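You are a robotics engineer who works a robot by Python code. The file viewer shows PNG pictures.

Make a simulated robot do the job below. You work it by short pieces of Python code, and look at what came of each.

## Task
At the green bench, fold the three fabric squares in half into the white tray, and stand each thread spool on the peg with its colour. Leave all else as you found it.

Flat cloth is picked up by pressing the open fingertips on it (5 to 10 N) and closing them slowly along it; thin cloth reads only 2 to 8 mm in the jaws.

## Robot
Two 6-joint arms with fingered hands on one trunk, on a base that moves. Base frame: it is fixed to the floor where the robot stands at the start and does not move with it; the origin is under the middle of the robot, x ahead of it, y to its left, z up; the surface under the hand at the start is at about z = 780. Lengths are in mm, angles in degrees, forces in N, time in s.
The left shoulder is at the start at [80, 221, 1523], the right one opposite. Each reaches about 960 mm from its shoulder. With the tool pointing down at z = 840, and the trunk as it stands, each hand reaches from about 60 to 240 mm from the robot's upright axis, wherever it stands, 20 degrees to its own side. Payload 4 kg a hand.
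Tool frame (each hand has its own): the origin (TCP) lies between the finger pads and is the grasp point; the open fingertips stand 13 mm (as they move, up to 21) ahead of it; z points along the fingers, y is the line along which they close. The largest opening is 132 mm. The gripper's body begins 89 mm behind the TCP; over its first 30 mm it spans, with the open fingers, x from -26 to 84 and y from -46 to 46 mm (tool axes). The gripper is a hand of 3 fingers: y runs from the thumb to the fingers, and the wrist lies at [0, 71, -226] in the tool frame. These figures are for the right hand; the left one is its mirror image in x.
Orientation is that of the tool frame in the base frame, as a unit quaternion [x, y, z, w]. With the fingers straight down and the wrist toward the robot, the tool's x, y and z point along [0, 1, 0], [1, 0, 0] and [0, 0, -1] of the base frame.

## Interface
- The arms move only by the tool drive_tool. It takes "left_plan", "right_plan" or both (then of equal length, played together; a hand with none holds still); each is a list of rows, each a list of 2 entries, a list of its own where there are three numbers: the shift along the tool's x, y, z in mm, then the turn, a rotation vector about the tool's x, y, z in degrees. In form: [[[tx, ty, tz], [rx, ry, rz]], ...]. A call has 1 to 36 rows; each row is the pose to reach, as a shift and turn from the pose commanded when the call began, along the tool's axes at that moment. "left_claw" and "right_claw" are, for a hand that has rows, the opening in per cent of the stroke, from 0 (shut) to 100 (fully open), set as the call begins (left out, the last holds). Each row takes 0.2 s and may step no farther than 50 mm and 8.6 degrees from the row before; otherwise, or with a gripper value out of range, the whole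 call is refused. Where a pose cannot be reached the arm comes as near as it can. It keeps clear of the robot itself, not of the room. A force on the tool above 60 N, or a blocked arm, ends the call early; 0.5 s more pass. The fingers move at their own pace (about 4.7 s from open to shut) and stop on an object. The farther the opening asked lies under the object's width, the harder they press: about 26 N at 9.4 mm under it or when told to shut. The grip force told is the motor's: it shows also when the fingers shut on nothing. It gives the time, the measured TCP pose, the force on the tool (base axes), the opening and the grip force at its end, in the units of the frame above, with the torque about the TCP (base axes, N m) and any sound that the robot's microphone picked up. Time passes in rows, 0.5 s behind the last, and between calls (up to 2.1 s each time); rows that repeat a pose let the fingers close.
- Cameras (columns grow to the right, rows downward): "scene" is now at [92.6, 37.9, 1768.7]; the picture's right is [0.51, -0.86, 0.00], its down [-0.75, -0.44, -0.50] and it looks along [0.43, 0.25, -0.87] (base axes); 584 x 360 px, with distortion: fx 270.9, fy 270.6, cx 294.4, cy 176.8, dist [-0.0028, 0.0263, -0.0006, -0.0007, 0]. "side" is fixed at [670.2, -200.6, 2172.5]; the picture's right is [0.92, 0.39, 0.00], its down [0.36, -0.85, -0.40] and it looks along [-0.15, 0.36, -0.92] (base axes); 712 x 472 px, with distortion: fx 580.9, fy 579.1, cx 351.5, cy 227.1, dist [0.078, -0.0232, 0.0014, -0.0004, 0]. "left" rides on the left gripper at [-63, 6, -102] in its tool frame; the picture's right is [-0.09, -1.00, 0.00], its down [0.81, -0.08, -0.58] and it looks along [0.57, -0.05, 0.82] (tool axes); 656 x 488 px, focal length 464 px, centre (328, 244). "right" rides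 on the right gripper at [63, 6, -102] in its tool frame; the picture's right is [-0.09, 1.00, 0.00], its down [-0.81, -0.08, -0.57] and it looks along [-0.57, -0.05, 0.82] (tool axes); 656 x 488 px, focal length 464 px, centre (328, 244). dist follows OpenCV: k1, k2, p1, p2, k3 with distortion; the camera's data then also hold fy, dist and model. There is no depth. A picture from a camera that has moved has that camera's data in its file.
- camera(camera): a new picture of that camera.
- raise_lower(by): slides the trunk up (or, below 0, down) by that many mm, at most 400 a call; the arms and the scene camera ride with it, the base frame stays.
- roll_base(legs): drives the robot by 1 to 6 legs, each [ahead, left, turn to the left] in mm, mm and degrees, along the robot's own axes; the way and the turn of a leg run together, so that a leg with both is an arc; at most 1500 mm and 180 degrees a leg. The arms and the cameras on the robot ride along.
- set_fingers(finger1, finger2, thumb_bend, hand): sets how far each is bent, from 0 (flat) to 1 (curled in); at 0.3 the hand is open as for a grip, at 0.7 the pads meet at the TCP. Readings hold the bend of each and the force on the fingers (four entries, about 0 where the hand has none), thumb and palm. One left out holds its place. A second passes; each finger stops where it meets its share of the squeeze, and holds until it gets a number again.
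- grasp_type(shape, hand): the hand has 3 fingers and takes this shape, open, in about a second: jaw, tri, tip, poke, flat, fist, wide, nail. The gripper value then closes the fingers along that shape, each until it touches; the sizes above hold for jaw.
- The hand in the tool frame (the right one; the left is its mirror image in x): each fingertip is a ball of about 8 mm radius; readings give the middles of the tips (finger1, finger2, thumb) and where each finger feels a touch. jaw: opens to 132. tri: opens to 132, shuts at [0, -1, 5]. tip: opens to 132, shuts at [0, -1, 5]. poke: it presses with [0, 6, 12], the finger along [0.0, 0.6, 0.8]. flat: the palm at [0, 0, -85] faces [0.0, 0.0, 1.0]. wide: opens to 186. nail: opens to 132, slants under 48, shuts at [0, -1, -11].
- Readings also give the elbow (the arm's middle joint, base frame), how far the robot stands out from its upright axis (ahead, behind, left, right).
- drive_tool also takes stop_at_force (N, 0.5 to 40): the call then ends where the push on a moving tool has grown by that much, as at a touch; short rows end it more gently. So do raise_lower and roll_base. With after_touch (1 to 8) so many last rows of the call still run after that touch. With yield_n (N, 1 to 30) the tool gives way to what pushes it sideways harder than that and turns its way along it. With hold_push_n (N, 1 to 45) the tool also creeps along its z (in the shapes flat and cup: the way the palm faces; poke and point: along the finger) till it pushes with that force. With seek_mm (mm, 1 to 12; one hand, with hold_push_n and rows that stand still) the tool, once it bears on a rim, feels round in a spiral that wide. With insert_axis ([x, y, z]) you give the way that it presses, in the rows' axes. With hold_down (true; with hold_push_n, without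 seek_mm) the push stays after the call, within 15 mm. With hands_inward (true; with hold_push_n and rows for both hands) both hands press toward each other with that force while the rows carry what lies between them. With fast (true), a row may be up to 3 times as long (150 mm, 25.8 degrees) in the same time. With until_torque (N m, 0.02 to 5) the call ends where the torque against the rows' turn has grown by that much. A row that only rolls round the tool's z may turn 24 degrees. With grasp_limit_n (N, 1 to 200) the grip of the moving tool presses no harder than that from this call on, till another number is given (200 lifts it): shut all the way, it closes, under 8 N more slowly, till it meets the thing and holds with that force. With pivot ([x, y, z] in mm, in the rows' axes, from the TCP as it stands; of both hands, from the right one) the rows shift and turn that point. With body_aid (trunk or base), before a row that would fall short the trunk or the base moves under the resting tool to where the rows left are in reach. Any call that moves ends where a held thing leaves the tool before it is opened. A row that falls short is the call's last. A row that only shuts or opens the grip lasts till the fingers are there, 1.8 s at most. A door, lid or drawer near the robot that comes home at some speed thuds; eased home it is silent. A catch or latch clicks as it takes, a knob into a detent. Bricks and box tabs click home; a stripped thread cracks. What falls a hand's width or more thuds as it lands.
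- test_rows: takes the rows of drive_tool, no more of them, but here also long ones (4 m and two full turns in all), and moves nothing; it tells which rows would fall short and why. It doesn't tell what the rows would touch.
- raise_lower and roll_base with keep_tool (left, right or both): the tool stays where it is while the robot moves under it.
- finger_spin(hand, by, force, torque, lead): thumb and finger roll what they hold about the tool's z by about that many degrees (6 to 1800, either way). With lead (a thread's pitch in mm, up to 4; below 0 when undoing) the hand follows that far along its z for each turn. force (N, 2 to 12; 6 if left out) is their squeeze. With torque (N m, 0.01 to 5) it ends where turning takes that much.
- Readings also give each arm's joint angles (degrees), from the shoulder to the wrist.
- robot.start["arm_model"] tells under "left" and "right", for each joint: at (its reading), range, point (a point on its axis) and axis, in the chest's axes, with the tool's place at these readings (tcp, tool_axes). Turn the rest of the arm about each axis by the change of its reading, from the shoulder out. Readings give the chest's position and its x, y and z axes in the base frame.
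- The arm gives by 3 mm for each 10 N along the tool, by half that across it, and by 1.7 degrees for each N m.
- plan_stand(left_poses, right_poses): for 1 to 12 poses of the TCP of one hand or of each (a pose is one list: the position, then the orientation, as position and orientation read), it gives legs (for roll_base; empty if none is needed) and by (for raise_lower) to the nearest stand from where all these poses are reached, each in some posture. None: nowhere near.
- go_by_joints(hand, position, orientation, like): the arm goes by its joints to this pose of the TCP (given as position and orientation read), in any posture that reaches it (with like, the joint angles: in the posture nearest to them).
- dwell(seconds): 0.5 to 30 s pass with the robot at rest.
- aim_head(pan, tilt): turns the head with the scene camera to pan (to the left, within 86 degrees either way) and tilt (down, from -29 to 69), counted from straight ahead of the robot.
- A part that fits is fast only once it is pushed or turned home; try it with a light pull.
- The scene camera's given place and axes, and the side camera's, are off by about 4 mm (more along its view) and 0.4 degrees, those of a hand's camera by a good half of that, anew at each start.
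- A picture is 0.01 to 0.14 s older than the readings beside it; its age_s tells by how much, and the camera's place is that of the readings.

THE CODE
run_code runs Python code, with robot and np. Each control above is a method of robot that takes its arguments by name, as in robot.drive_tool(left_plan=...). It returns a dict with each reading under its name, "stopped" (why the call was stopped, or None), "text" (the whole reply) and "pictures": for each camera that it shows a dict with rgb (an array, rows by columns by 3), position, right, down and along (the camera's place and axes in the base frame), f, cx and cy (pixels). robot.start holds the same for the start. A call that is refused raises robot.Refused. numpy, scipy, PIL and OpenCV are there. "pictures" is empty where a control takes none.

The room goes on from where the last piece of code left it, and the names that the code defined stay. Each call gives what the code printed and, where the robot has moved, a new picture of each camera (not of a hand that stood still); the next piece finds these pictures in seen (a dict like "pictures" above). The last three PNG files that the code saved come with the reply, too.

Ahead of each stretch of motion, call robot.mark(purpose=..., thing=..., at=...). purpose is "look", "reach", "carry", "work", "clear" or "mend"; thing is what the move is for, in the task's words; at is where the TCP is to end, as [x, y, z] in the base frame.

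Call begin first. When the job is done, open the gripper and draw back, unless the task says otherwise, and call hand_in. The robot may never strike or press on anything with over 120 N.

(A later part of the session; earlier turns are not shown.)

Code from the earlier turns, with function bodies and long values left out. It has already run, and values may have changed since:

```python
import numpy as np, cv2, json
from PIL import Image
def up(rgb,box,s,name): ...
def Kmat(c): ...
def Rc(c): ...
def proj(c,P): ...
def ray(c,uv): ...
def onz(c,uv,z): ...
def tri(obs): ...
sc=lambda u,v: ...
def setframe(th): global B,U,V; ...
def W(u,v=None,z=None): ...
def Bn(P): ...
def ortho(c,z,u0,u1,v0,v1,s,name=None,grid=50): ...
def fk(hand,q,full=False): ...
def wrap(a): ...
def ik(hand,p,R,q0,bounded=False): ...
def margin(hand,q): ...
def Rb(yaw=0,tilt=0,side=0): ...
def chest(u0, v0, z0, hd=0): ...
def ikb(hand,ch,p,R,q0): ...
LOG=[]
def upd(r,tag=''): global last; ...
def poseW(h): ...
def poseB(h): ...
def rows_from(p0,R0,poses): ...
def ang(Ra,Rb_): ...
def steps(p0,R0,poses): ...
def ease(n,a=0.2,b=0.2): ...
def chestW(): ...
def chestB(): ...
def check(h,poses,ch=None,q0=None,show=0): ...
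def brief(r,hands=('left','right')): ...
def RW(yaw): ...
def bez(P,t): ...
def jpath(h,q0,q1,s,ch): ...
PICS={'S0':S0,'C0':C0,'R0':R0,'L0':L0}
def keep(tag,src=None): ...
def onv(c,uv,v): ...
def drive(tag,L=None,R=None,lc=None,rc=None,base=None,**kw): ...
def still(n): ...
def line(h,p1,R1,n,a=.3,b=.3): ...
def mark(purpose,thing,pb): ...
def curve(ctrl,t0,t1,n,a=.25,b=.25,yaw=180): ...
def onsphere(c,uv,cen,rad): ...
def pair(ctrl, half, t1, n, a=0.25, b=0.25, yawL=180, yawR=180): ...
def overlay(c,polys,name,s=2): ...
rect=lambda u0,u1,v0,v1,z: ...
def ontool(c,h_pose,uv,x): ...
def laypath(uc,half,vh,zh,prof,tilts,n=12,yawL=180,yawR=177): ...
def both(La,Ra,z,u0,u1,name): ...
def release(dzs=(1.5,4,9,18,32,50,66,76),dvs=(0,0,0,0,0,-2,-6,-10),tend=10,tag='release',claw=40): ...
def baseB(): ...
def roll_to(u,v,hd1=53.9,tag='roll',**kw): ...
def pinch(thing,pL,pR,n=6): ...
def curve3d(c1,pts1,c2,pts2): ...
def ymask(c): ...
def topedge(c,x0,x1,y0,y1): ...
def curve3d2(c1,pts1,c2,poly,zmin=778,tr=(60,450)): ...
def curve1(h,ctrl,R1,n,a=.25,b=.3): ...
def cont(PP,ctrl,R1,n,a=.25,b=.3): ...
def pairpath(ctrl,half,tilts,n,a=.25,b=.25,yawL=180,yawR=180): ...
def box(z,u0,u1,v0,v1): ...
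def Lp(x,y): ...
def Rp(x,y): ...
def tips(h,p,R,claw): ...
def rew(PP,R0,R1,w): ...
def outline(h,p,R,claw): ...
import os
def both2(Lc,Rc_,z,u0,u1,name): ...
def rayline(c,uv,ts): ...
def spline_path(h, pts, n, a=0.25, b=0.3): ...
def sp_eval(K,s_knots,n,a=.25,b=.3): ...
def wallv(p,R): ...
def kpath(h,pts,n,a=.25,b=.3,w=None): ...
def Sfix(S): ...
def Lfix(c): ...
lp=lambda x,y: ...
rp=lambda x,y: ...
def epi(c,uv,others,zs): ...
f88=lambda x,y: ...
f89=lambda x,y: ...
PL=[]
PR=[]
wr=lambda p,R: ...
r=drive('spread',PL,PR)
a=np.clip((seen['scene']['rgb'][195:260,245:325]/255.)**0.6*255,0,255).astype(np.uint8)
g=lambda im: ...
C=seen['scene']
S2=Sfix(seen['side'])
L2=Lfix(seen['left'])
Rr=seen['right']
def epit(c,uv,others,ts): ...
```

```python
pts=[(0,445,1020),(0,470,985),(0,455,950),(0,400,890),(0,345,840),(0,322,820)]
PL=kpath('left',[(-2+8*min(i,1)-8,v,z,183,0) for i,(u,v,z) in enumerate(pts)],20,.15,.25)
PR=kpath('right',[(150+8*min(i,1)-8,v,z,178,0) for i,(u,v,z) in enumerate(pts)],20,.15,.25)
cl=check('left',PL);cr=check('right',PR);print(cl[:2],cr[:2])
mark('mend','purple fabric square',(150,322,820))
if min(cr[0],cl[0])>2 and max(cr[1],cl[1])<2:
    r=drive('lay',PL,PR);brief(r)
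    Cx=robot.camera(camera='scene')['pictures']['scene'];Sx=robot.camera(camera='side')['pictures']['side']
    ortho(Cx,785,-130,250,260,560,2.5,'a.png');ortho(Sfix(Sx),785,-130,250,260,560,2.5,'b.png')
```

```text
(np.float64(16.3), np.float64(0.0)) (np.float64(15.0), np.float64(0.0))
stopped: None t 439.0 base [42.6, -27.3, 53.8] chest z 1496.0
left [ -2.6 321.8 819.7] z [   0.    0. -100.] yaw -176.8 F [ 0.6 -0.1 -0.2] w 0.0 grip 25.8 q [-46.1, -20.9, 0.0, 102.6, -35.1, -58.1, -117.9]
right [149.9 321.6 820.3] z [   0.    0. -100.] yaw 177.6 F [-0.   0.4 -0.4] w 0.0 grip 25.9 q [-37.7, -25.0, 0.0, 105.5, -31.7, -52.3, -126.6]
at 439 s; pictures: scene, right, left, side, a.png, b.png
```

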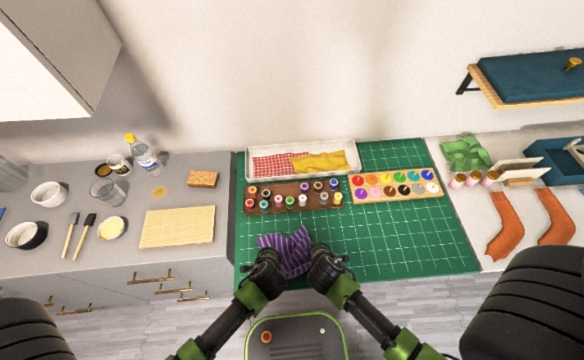

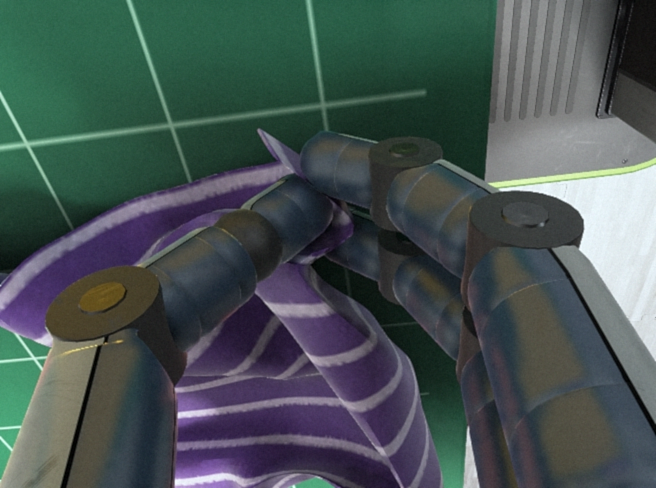

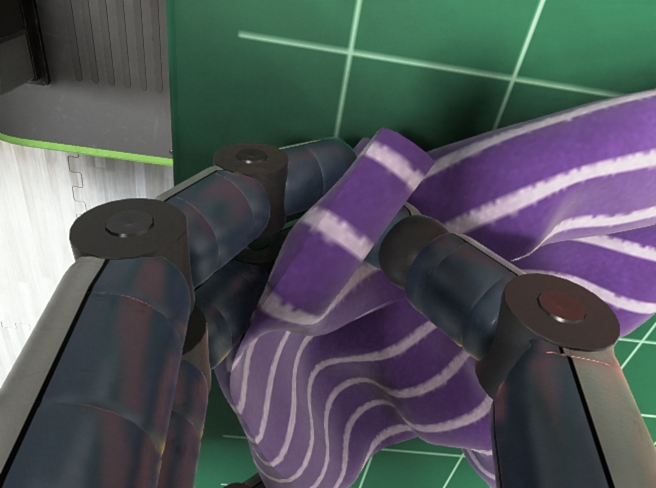

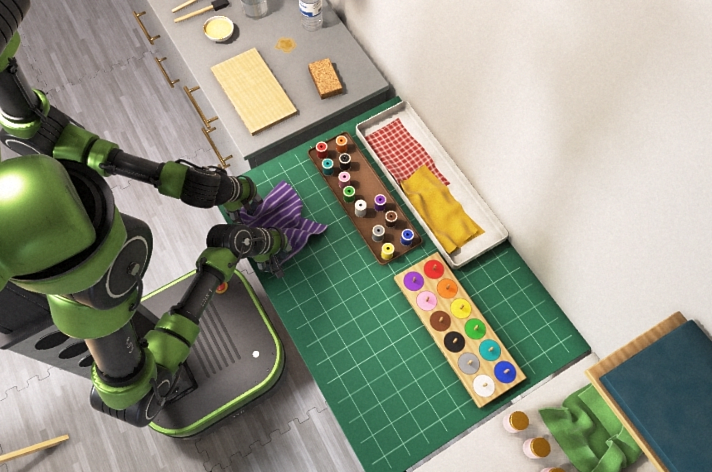

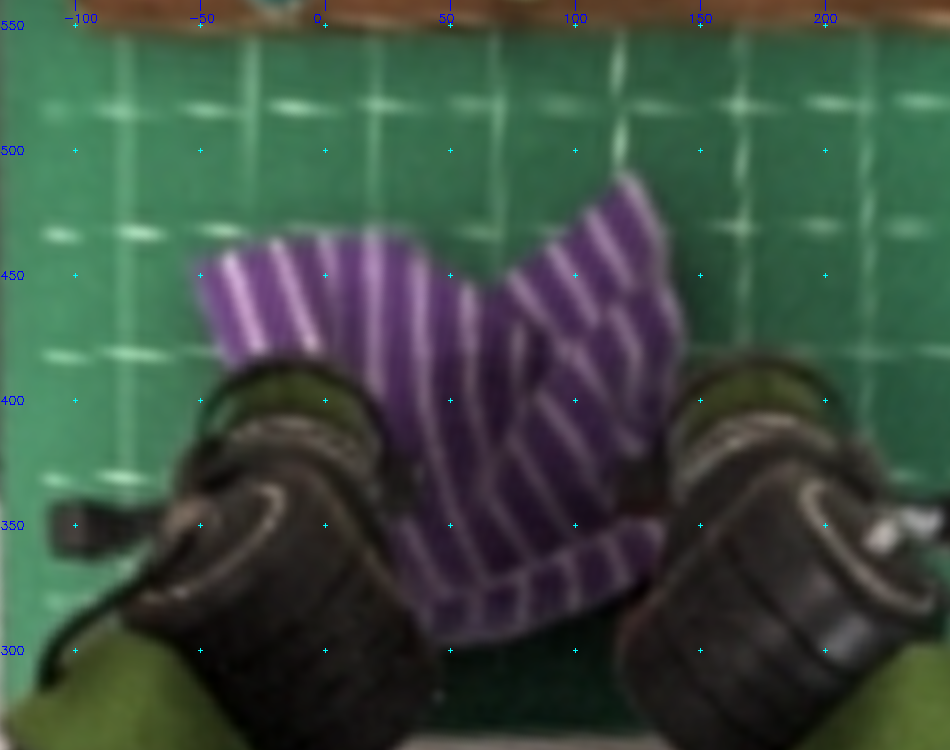

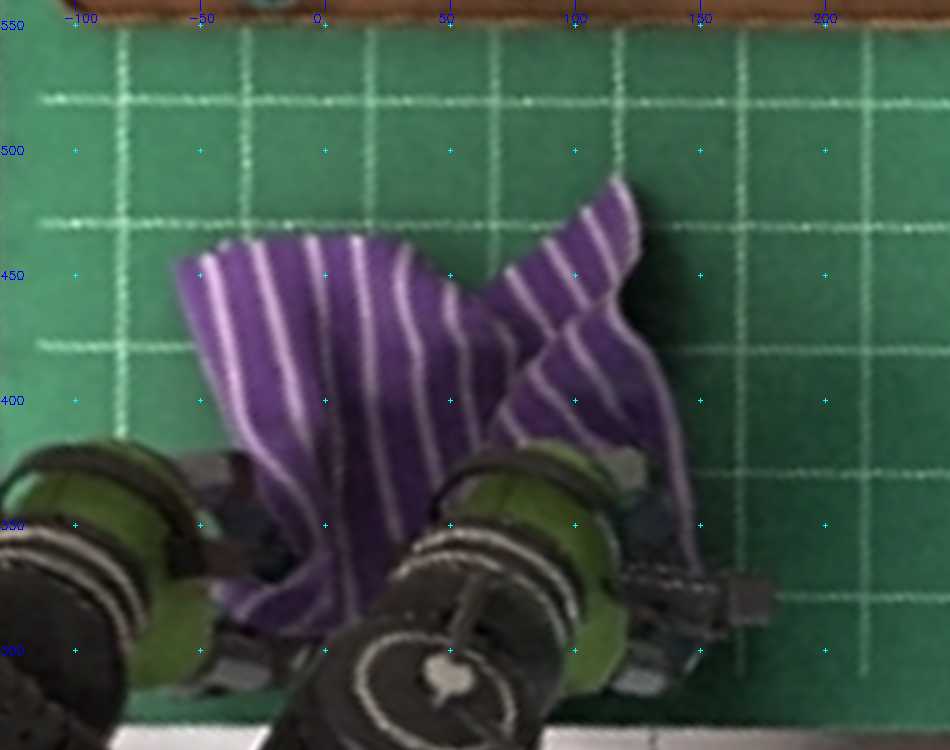

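```python
keep('91')
PP={}
for h,tgt,yw in(('left',(-24,428,858),186),('right',(122,445,858),178)):
    p0,R0=poseB(h)
    P=[(p0+[0,0,dz],R0) for dz in(0,0,0,2,7,16)]
    PP[h]=cont(P,[(p0[0],p0[1]+5,885),(tgt[0],tgt[1]-15,885),tgt],Rb(yw,0),9,.15,.35)
print(check('left',PP['left'])[:2],check('right',PP['right'])[:2])
mark('clear','purple fabric square',(122,445,858))
r=drive('release',PP['left'],PP['right'],26,26);brief(r)
Lc=Lfix(robot.camera(camera='left')['pictures']['left']);Rr=robot.camera(camera='right')['pictures']['right']
ims=[]
for c in(Lc,Rr):
    ortho(c,784,-90,190,340,510,4,'/tmp/t.png',grid=25);ims.append(np.array(Image.open('/tmp/t.png')))
os.remove('/tmp/t.png');Image.fromarray(np.vstack(ims)).save('a.png')
```

```text
(np.float64(34.0), np.float64(0.0)) (np.float64(29.1), np.float64(0.0))
stopped: None t 443.4 base [42.6, -27.3, 53.8] chest z 1496.0
left [-23.6 429.1 857.3] z [  -1.   -0. -100.] yaw -174.0 F [ 0.8 -0.6  0.1] w 33.9 grip 0.1 q [-29.6, -10.4, 0.0, 100.6, -26.3, -59.0, -137.1]
right [121.1 445.8 856.7] z [   0.   -0. -100.] yaw 178.1 F [ 0.1 -0.6  0.1] w 35.7 grip 0.0 q [-28.3, -8.2, 0.0, 98.4, -22.8, -56.5, -143.1]
at 443 s; pictures: scene, right, left, side, a.png
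```

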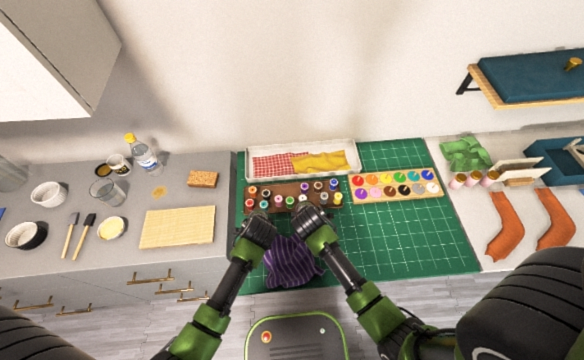

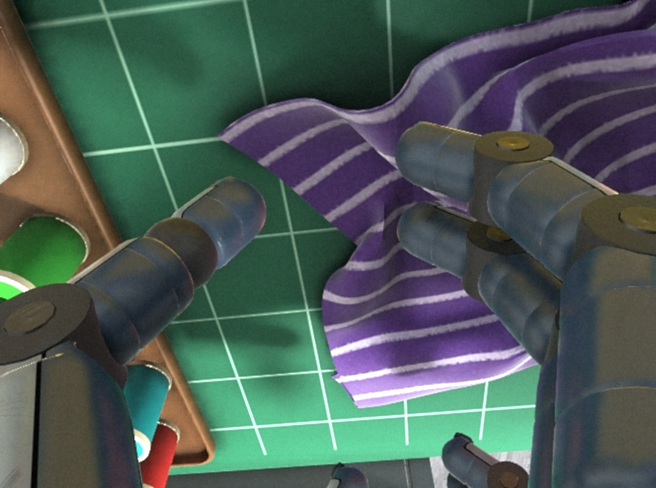

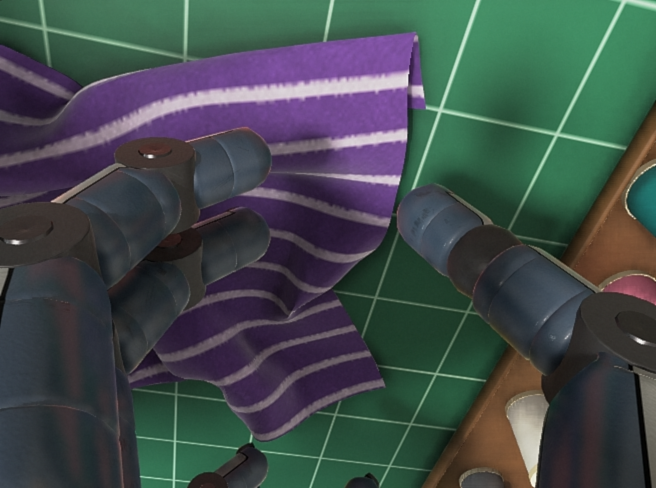

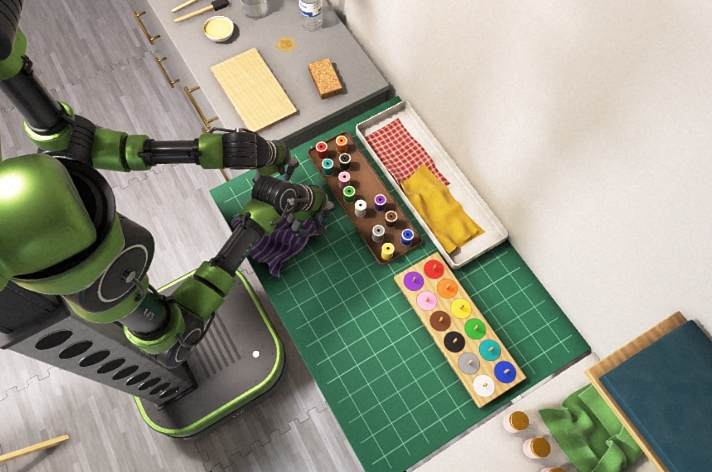

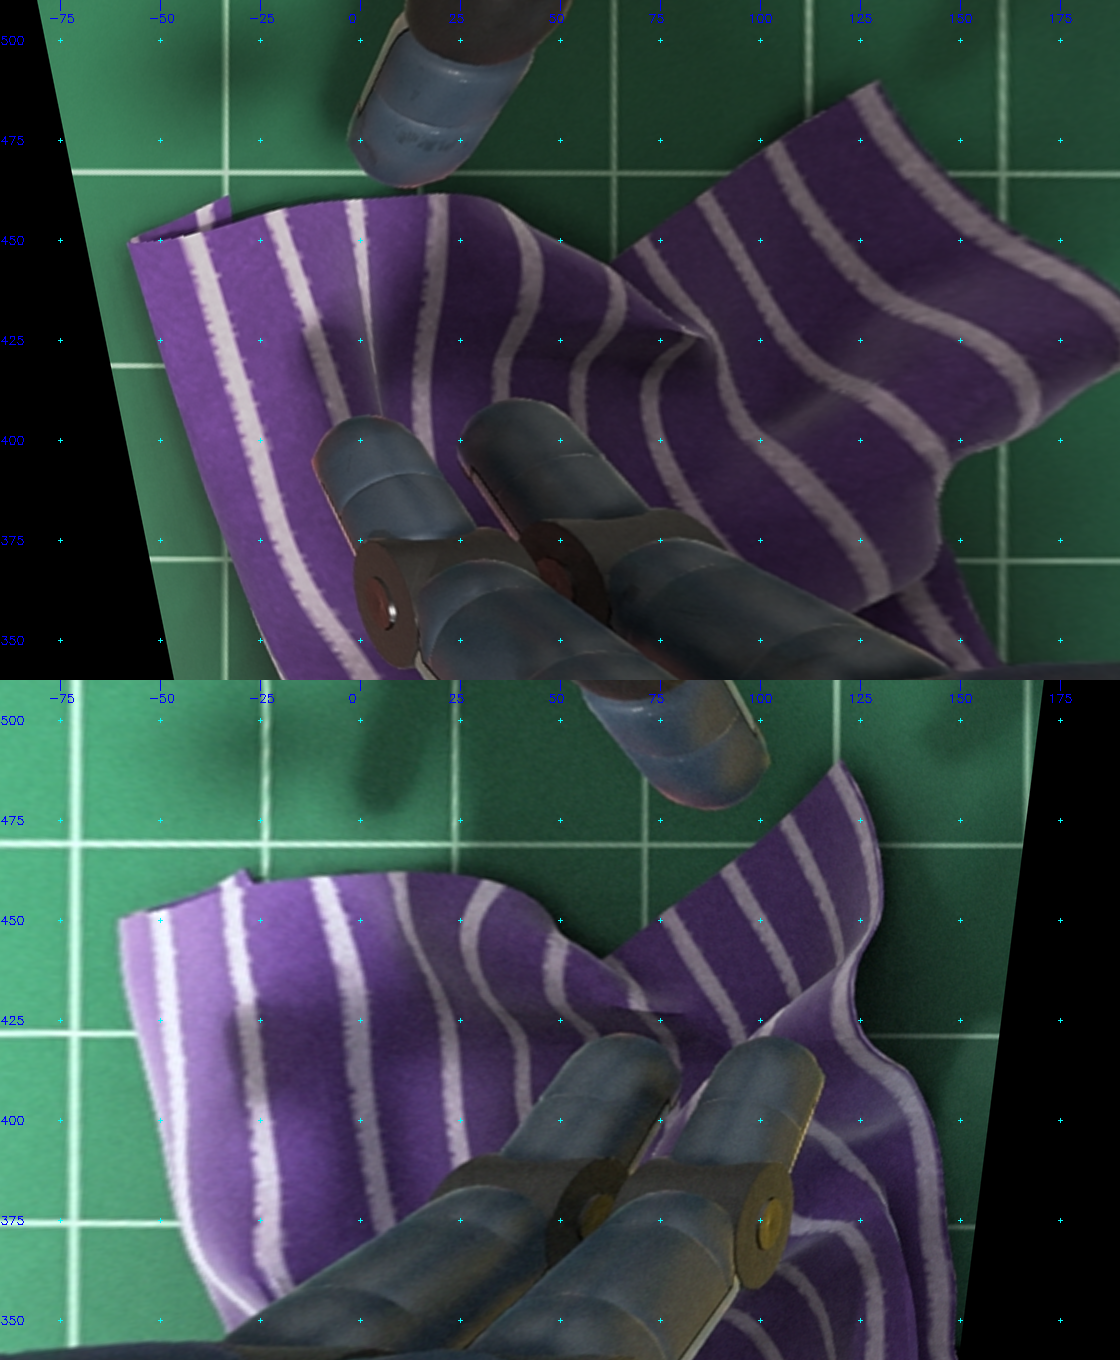

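```python
keep('92')
mark('reach','purple fabric square',(109,443,794))
PR=kpath('right',[(111,446,825,184,0),(109,443.5,796.5,186,-.4)],7,.25,.45)
print(check('right',PR)[:2])
r=drive('down',None,PR,None,17);brief(r,('right',))
if not r['stopped']:
    r=upd(robot.drive_tool(right_plan=still(3),hold_push_n=6),'press');brief(r,('right',))
```

```text
(np.float64(21.8), np.float64(0.0))
stopped: None t 445.4 base [42.6, -27.3, 53.8] chest z 1496.0
right [108.9 443.7 796.5] z [  -0.   -1. -100.] yaw -173.9 F [-0.  -0.3 -0.2] w 22.5 grip 0.1 q [-28.5, -6.4, 0.0, 86.5, -20.1, -44.3, -147.6]
stopped: None t 446.2 base [42.6, -27.3, 53.8] chest z 1496.2
right [108.7 444.  794.6] z [  -1.   -0. -100.] yaw -174.0 F [ 1.  -0.7  8. ] w 23.1 grip 0.2 q [-28.6, -6.3, 0.0, 85.9, -20.5, -43.8, -147.2]
at 446 s; pictures: scene, right, side
```

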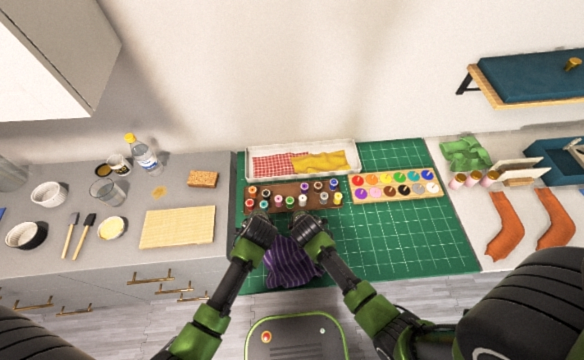

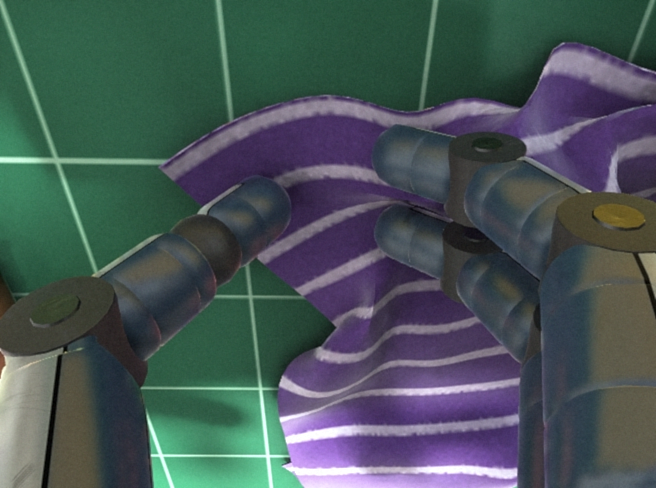

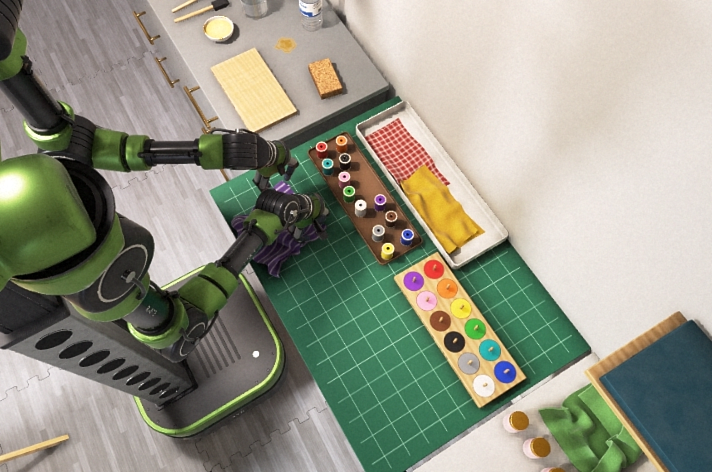

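```python
mark('work','purple fabric square',(109,444,793))
r=upd(robot.drive_tool(right_plan=still(8),right_claw=0,hold_push_n=6),'pinch');brief(r,('right',));print(r['right_fingertips'])
```

```text
stopped: stopped in row 3 (right hand): the held thing left the tool; the commanded pose is now the measured one t 448.4 base [42.7, -27.3, 53.8] chest z 1496.1
right [108.5 444.2 794.3] z [  -0.   -0. -100.] yaw -173.9 F [ 0.1 -1.3  3.7] w 0.0 grip 0.0 q [-28.5, -6.2, 0.0, 85.9, -20.3, -43.8, -147.3]
[[12.3, 7.2, 4.9], [-12.8, -1.5, 5.4], [0.4, -5.9, 2.6]]
at 448 s; pictures: scene, right, side
```

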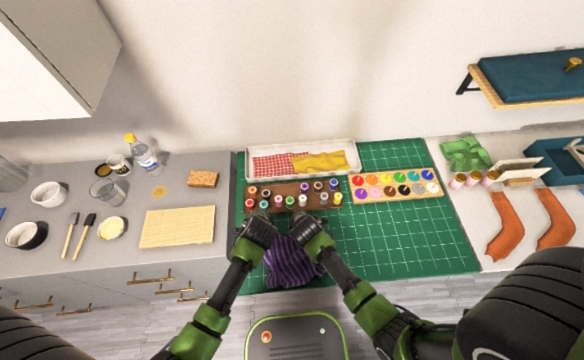

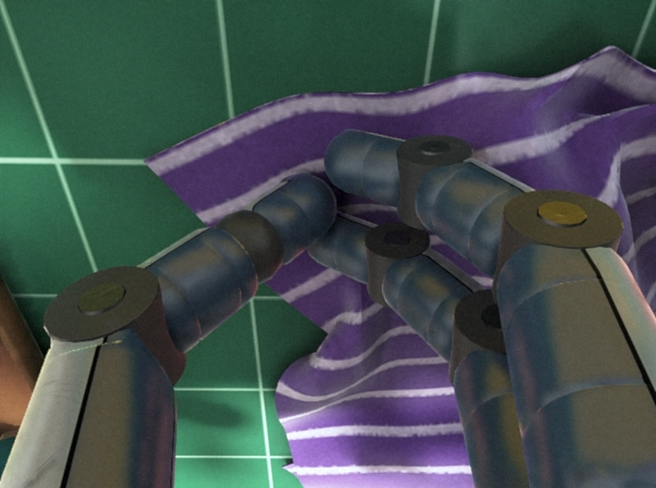

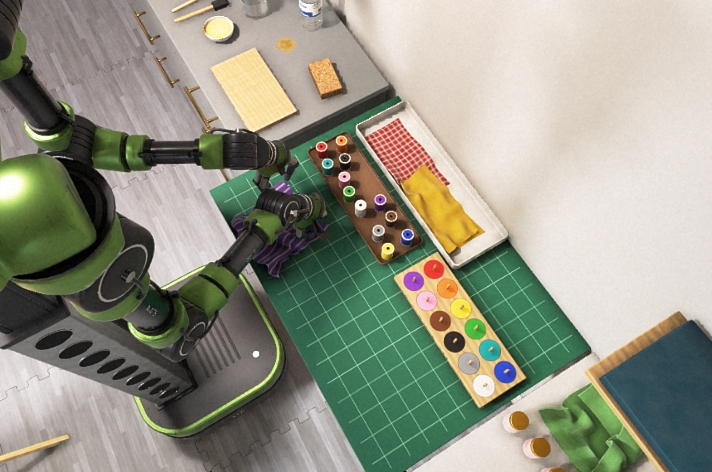

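```python
keep('93')
print('K',Bn(onz(seen['right'],(146,160),782))[0],'hem',Bn(onz(seen['right'],(300,303),782))[0])
mark('mend','purple fabric square',(108,465,794))
p0,R0=poseB('right')
pts=[(108.5,445,801),(108.3,449,807),(108,455,809),(108,461,808),(108,464,805),(108,465,801),(108,465,798),(108,465,796.3)]
PR=[(np.array(p,float),Rb(186,-.8)) for p in pts]
r=drive('down',None,PR,None,30);brief(r,('right',))
if not r['stopped']:
    r=upd(robot.drive_tool(right_plan=still(3),hold_push_n=6),'press');brief(r,('right',));print(r['right_fingertips'],Bn(r['right_ft_torque'])*100)
```

```text
K [118.8 493.  782. ] hem [ 68.1 453.3 782. ]
stopped: None t 450.4 base [42.6, -27.3, 53.8] chest z 1496.0
right [108.4 464.8 794.7] z [  -0.   -2. -100.] yaw -174.0 F [ 0.2 -0.4  0.5] w 40.5 grip 0.0 q [-26.8, -3.2, 0.0, 83.0, -18.4, -43.9, -150.0]
stopped: None t 451.2 base [42.6, -27.3, 53.8] chest z 1496.1
right [108.3 465.2 794.3] z [  -0.   -1. -100.] yaw -174.0 F [ 1.1 -0.5  6.8] w 40.8 grip 0.0 q [-26.8, -3.0, 0.0, 82.7, -18.7, -43.7, -149.8]
[[11.8, 28.5, 4.4], [-12.3, 28.4, 4.7], [0.2, -29.4, 4.0]] [  6.9 -11.1   1. ]
at 451 s; pictures: scene, right, side
```

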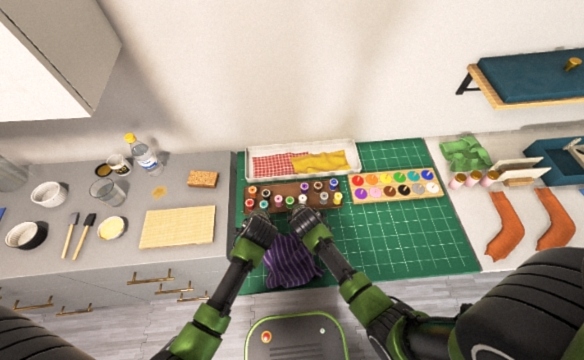

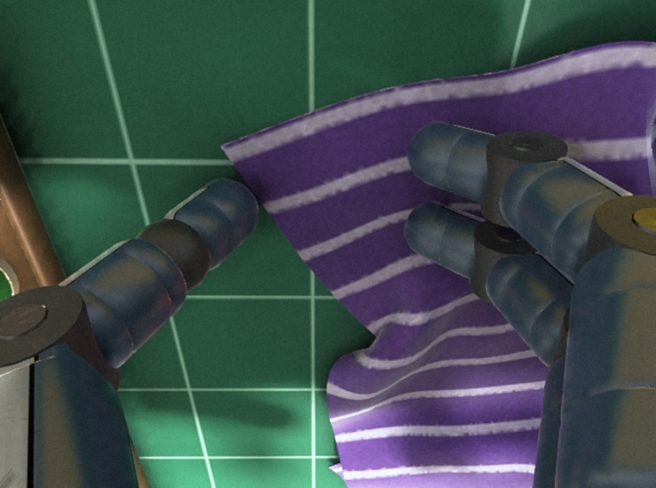

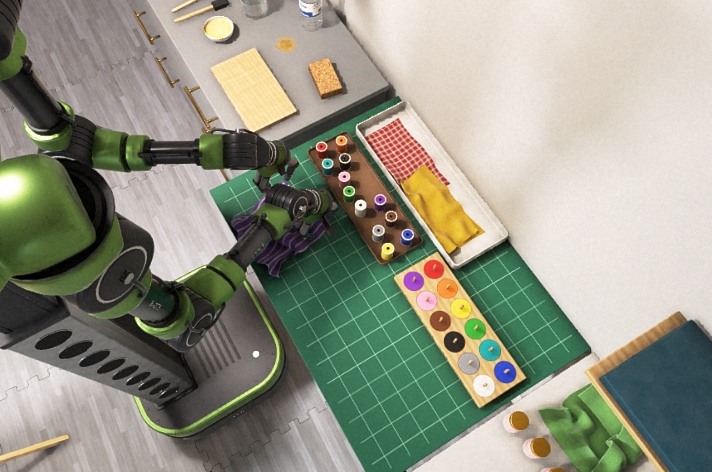

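```python
mark('work','purple fabric square',(108,465,793))
r=upd(robot.drive_tool(right_plan=still(10),right_claw=0,hold_push_n=6),'pinch');brief(r,('right',));print(r['right_fingertips'])
```

```text
stopped: None t 456.1 base [42.6, -27.3, 53.8] chest z 1496.0
right [107.8 464.3 793.5] z [  -0.   -2. -100.] yaw -173.9 F [-1.4 -3.5  6.4] w 0.0 grip 25.9 q [-26.9, -3.0, 0.0, 82.6, -18.5, -43.9, -150.0]
[[11.9, 11.8, 1.2], [-11.6, -0.7, 3.2], [0.2, 5.7, -1.1]]
at 456 s; pictures: scene, right, side
```

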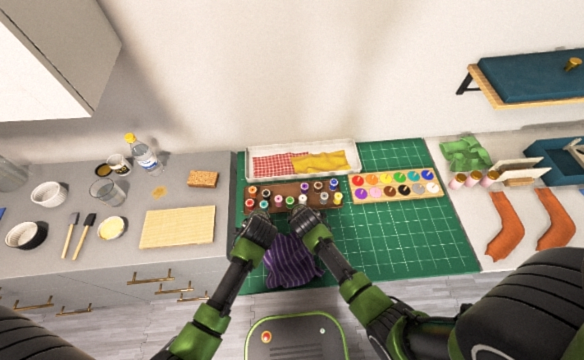

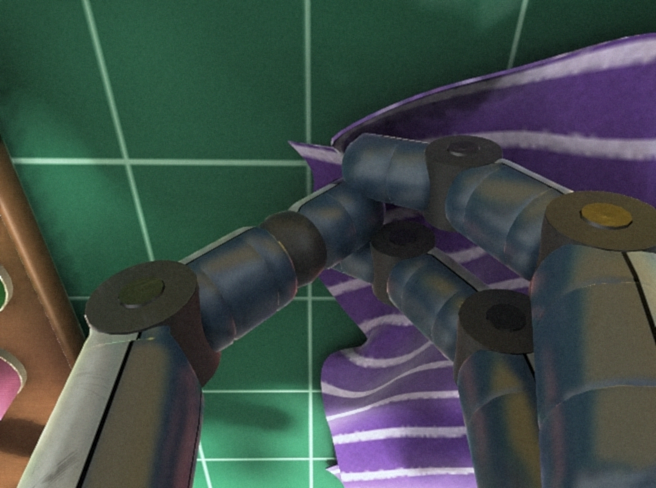

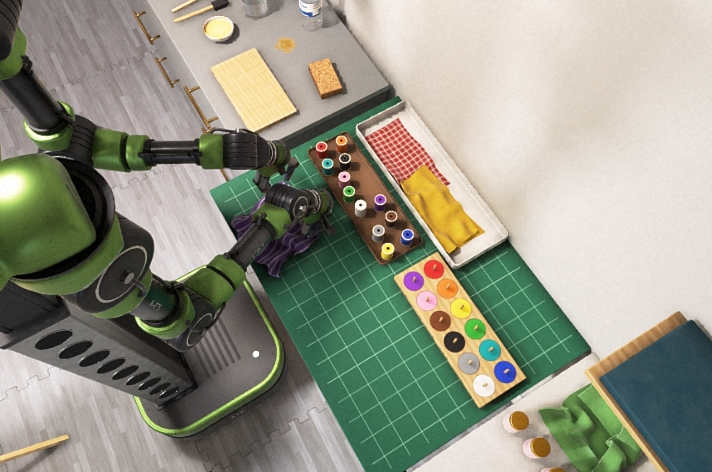

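```python
mark('mend','purple fabric square',(150,464,822))
PR=kpath('right',[(110,464,806,185,0),(125,464,819,181,0),(150,464,822,175,0)],7,.35,.3)
r=drive('pull',None,PR);brief(r,('right',));print(r['right_fingertips'])
Lc=robot.camera(camera='left')['pictures']['left'];Image.fromarray(Lc['rgb']).save('a.png')
```

```text
stopped: None t 458.1 base [42.6, -27.3, 53.8] chest z 1496.0
right [150.4 464.6 820.1] z [   0.    0. -100.] yaw 175.1 F [-0.5  0.  -0.4] w 4.8 grip 0.0 q [-23.0, -6.6, 0.0, 90.6, -23.5, -49.5, -142.4]
[[11.7, 22.9, 4.8], [-12.3, 1.3, 4.5], [0.5, 0.3, 0.1]]
at 458 s; pictures: scene, right, side, a.png
```

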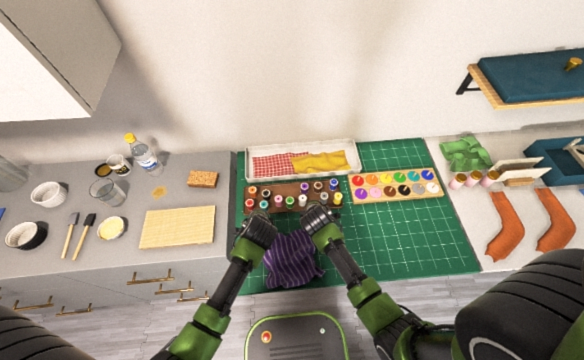

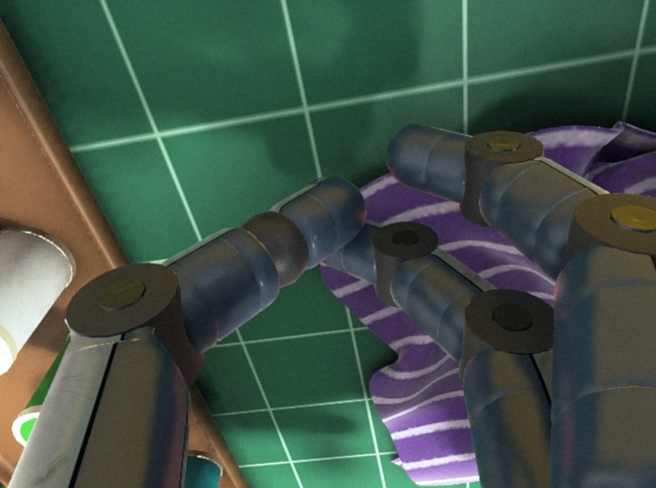

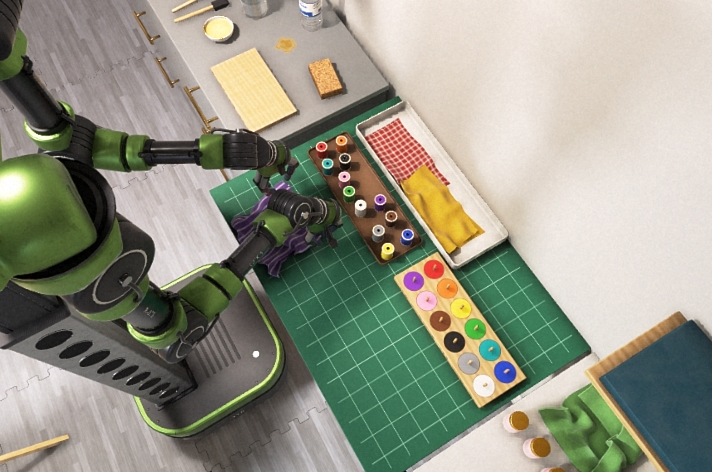

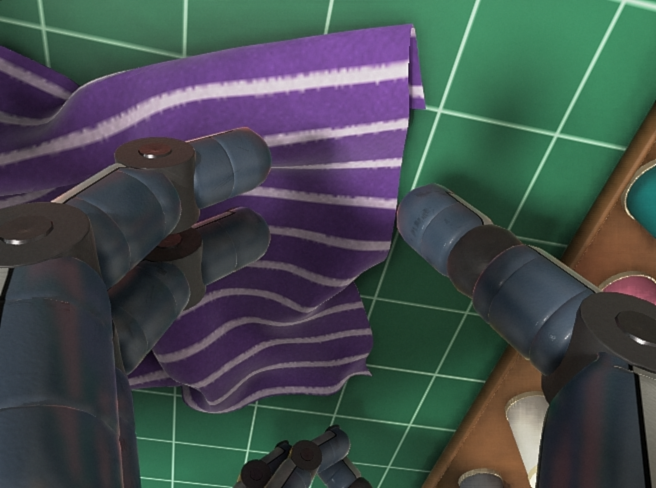

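```python
keep('94');PICS['L94']=Lc
ortho(Lfix(Lc),784,-90,190,340,510,4,'a.png',grid=25)
ortho(seen['scene'],785,-130,250,240,560,2.5,'b.png');ortho(Sfix(seen['side']),785,-130,250,240,560,2.5,'c.png');
print(LOG[-1][1]['text'])
```

```text
clock: 458.1
left_position: [234.1, 360.8, 857.0]
left_orientation: [0.966, -0.259, -0.005, 0.001]
left_force: [0.3, -0.1, -0.1]
left_ft_torque: [0.03, 0.04, 0.0]
left_gripper_width: 33.9
left_finger_force: 0.1
left_shape: jaw
left_bend: [0.6, 0.6, 0.6]
left_finger forces: [0.0, 0.0, 0.0, 0.1, 0.0, 0.0]
left_fingertips: [[-12.2, 25.3, 5.2], [12.2, 24.7, 5.2], [-0.3, -26.2, 4.0]]
left_joint angles: [-29.6, -10.3, 0.0, 100.5, -26.3, -59.0, -137.0]
left_elbow: [-112.0, 158.0, 1120.0]
right_position: [395.3, 286.8, 820.1]
right_orientation: [0.937, -0.35, 0.002, -0.002]
right_force: [-0.4, 0.3, -0.4]
right_ft_torque: [-0.03, -0.08, -0.02]
right_gripper_width: 4.8
right_finger_force: 0.0
right_shape: jaw
right_bend: [0.61, 0.73, 0.76]
right_finger forces: [0.0, 0.1, 0.0, 0.1, 0.0, 0.0]
right_fingertips: [[11.7, 22.9, 4.8], [-12.3, 1.3, 4.5], [0.5, 0.3, 0.1]]
right_joint angles: [-23.0, -6.6, 0.0, 90.6, -23.5, -49.5, -142.4]
right_elbow: [270.0, -96.0, 1119.0]
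right joints allow a turn about the tool's z of: [120.0, -10.0]
trunk travel left (down, up): [-748.0, 92.0]
robot x, y, heading: [42.6, -27.3, 53.8]
stands out: [510.0, 290.0, 320.0, 320.0]
chest position: [47.1, -23.4, 1496.0]
chest axes: [[0.5902, 0.8072, -0.0013], [-0.8072, 0.5902, 0.0], [0.0008, 0.0011, 1.0]]
head pan, tilt: [-4.9, 57.9]
at 458 s; pictures: a.png, b.png, c.png
```

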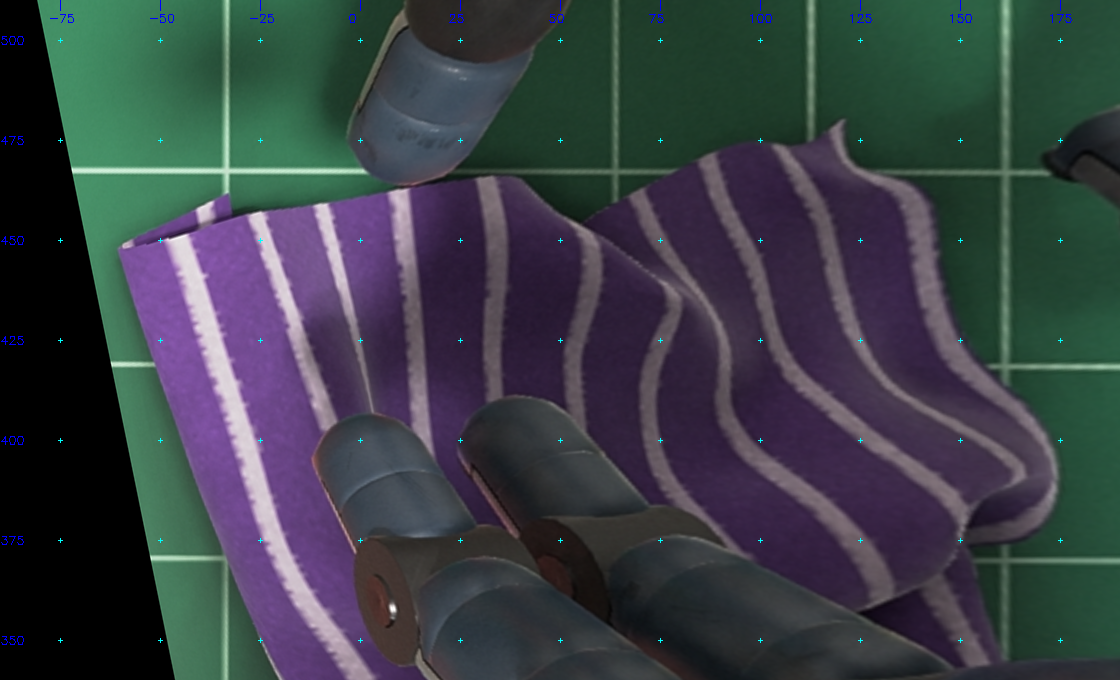

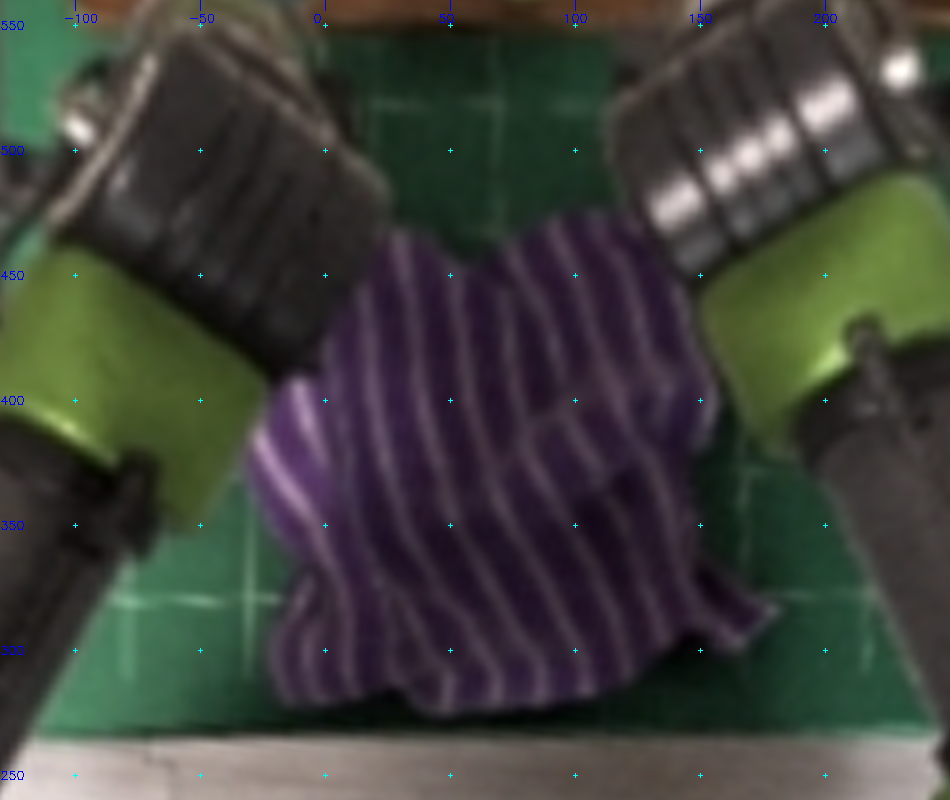

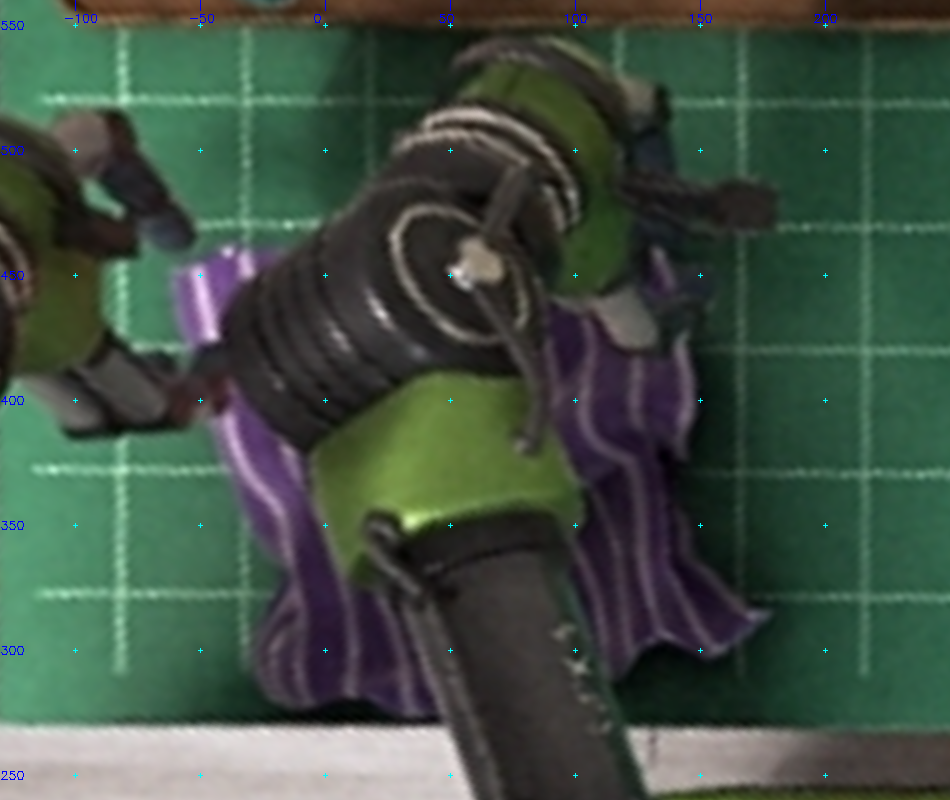

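```python
mark('mend','purple fabric square',(205,485,794))
PR=kpath('right',[(125,458,826,178,0),(105,452,815,180,0),(102,451,796.5,180,0)],8,.25,.4)
r=drive('down',None,PR,None,0);brief(r,('right',));print(r['right_fingertips'])
if not r['stopped']:
    p0,R0=poseB('right')
    PR=[(p0,R0)]*3+[(p0+np.array([103,34,0])*s,R0) for s in ease(13,.25,.25)]
    print(check('right',PR)[:2])
    r=drive('drag',None,PR,hold_push_n=2.5);brief(r,('right',))
    Lc=robot.camera(camera='left')['pictures']['left'];Cx=robot.camera(camera='scene')['pictures']['scene']
    ortho(Lfix(Lc),783,-90,260,340,540,3,'a.png',grid=25);ortho(Cx,785,-130,280,240,560,2.5,'b.png')
```

```text
stopped: None t 460.4 base [42.6, -27.3, 53.8] chest z 1496.0
right [102.3 450.8 796.2] z [  -0.   -1. -100.] yaw 179.7 F [ 0.5 -0.1 -0.1] w 1.2 grip 0.0 q [-30.2, -4.4, 0.0, 84.5, -25.9, -47.4, -137.5]
[[12.0, 4.1, 4.5], [-12.2, 4.2, 5.2], [0.0, -12.5, 2.7]]
(np.float64(10.2), np.float64(0.0))
stopped: None t 464.1 base [42.6, -27.3, 53.8] chest z 1496.0
right [204.1 485.  793.4] z [  -1.   -0. -100.] yaw 179.7 F [-3.1 -1.2  3.3] w 0.0 grip 26.0 q [-11.7, -5.0, 0.0, 84.5, -11.3, -40.8, -162.1]
at 464 s; pictures: scene, right, side, a.png, b.png
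```

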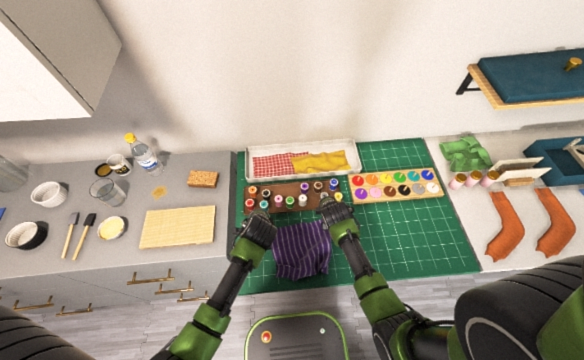

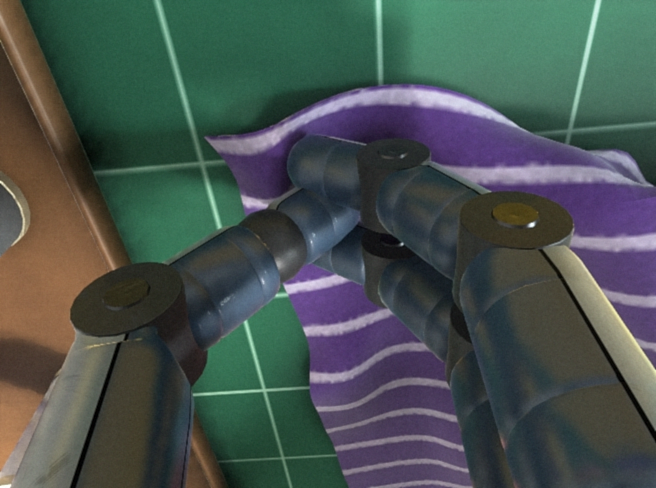

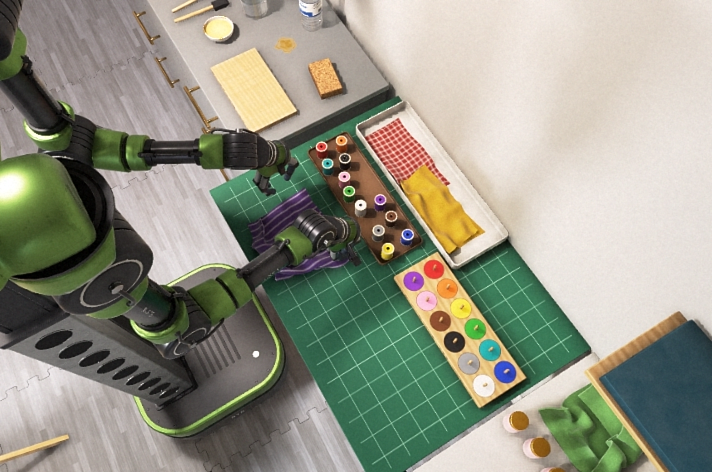

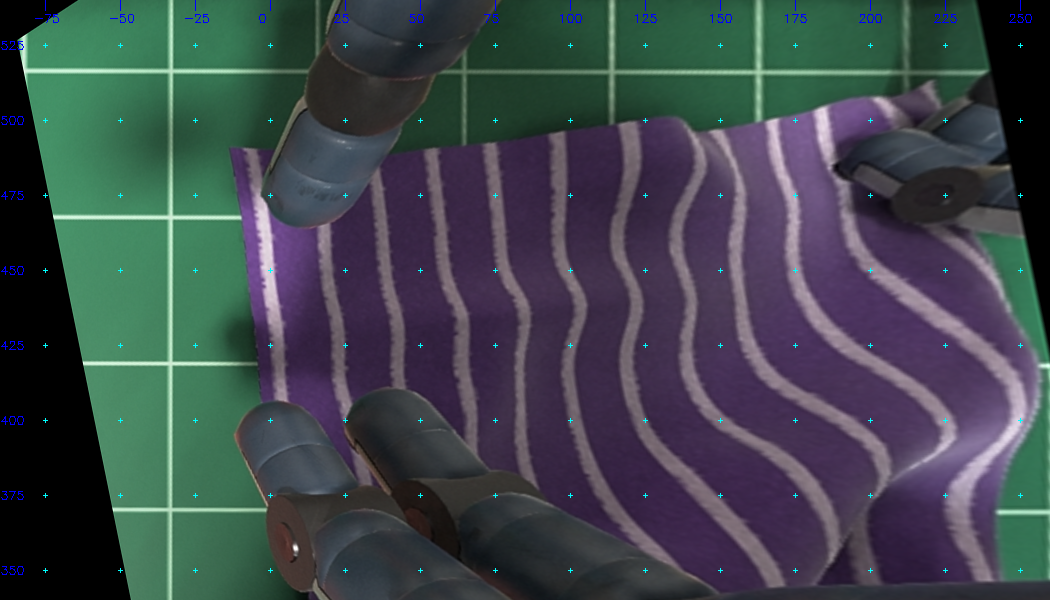

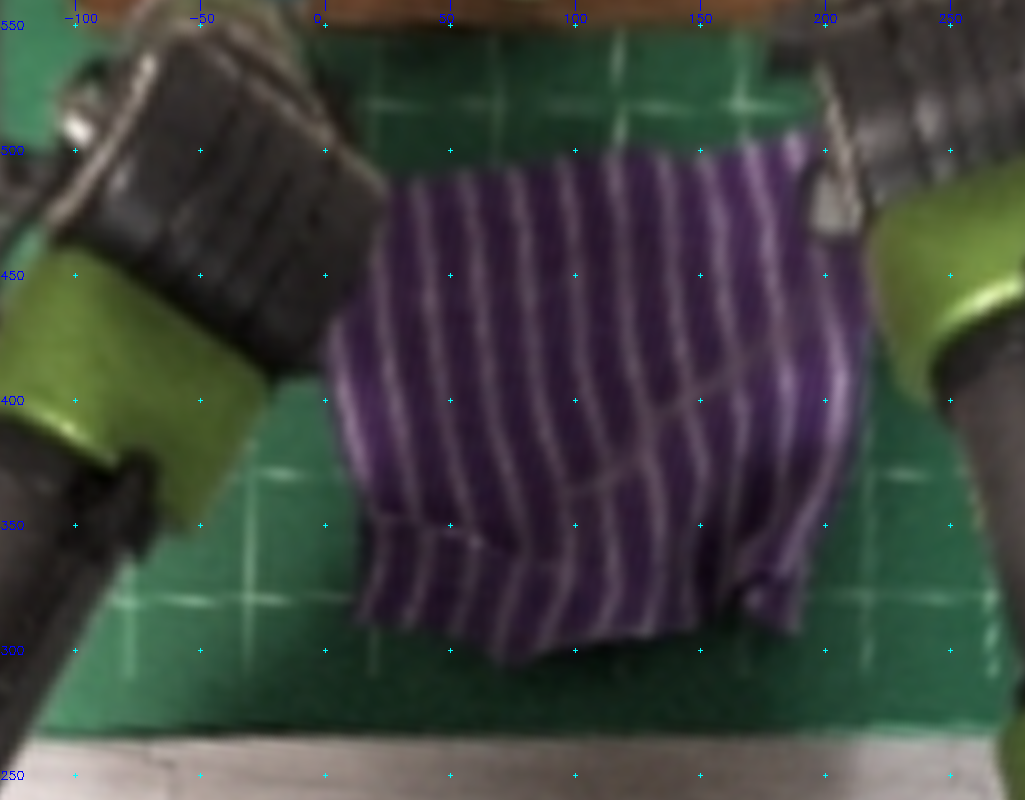

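```python
keep('95');PICS['L95']=Lc
mark('reach','purple fabric square',(190,402,850))
p0,R0=poseB('right')
PR=[(p0+[0,0,dz],R0) for dz in(3,9)]
PR=cont(PR,[(203,478,850),(192,425,862),(190,402,852)],Rb(182,0),8,.1,.35)
PL=kpath('left',[(5,400,860,185,0),(28,374,852,184,0)],10)
print(check('left',PL)[:2],check('right',PR)[:2])
r=drive('hover',PL,PR,30,30);brief(r)
Lc=Lfix(robot.camera(camera='left')['pictures']['left']);Rr=robot.camera(camera='right')['pictures']['right']
ims=[]
for c in(Lc,Rr):
    ortho(c,783,-50,260,280,530,3,'/tmp/t.png',grid=25);ims.append(np.array(Image.open('/tmp/t.png')))
os.remove('/tmp/t.png');Image.fromarray(np.vstack(ims)).save('a.png')
```

```text
(np.float64(33.5), np.float64(0.0)) (np.float64(8.9), np.float64(0.0))
stopped: None t 467.6 base [42.6, -27.3, 53.8] chest z 1496.0
left [ 28.5 374.  851.8] z [  -0.   -0. -100.] yaw -175.8 F [ 1.1 -0.1  0.1] w 39.3 grip 0.0 q [-43.1, -12.6, 0.0, 101.6, -31.9, -63.5, -124.8]
right [191.  402.2 851. ] z [   1.    0. -100.] yaw -178.1 F [-0.1  0.3 -0.7] w 38.4 grip 0.0 q [-18.5, -18.6, 0.0, 106.3, -14.3, -49.7, -158.1]
at 468 s; pictures: scene, right, left, side, a.png
```

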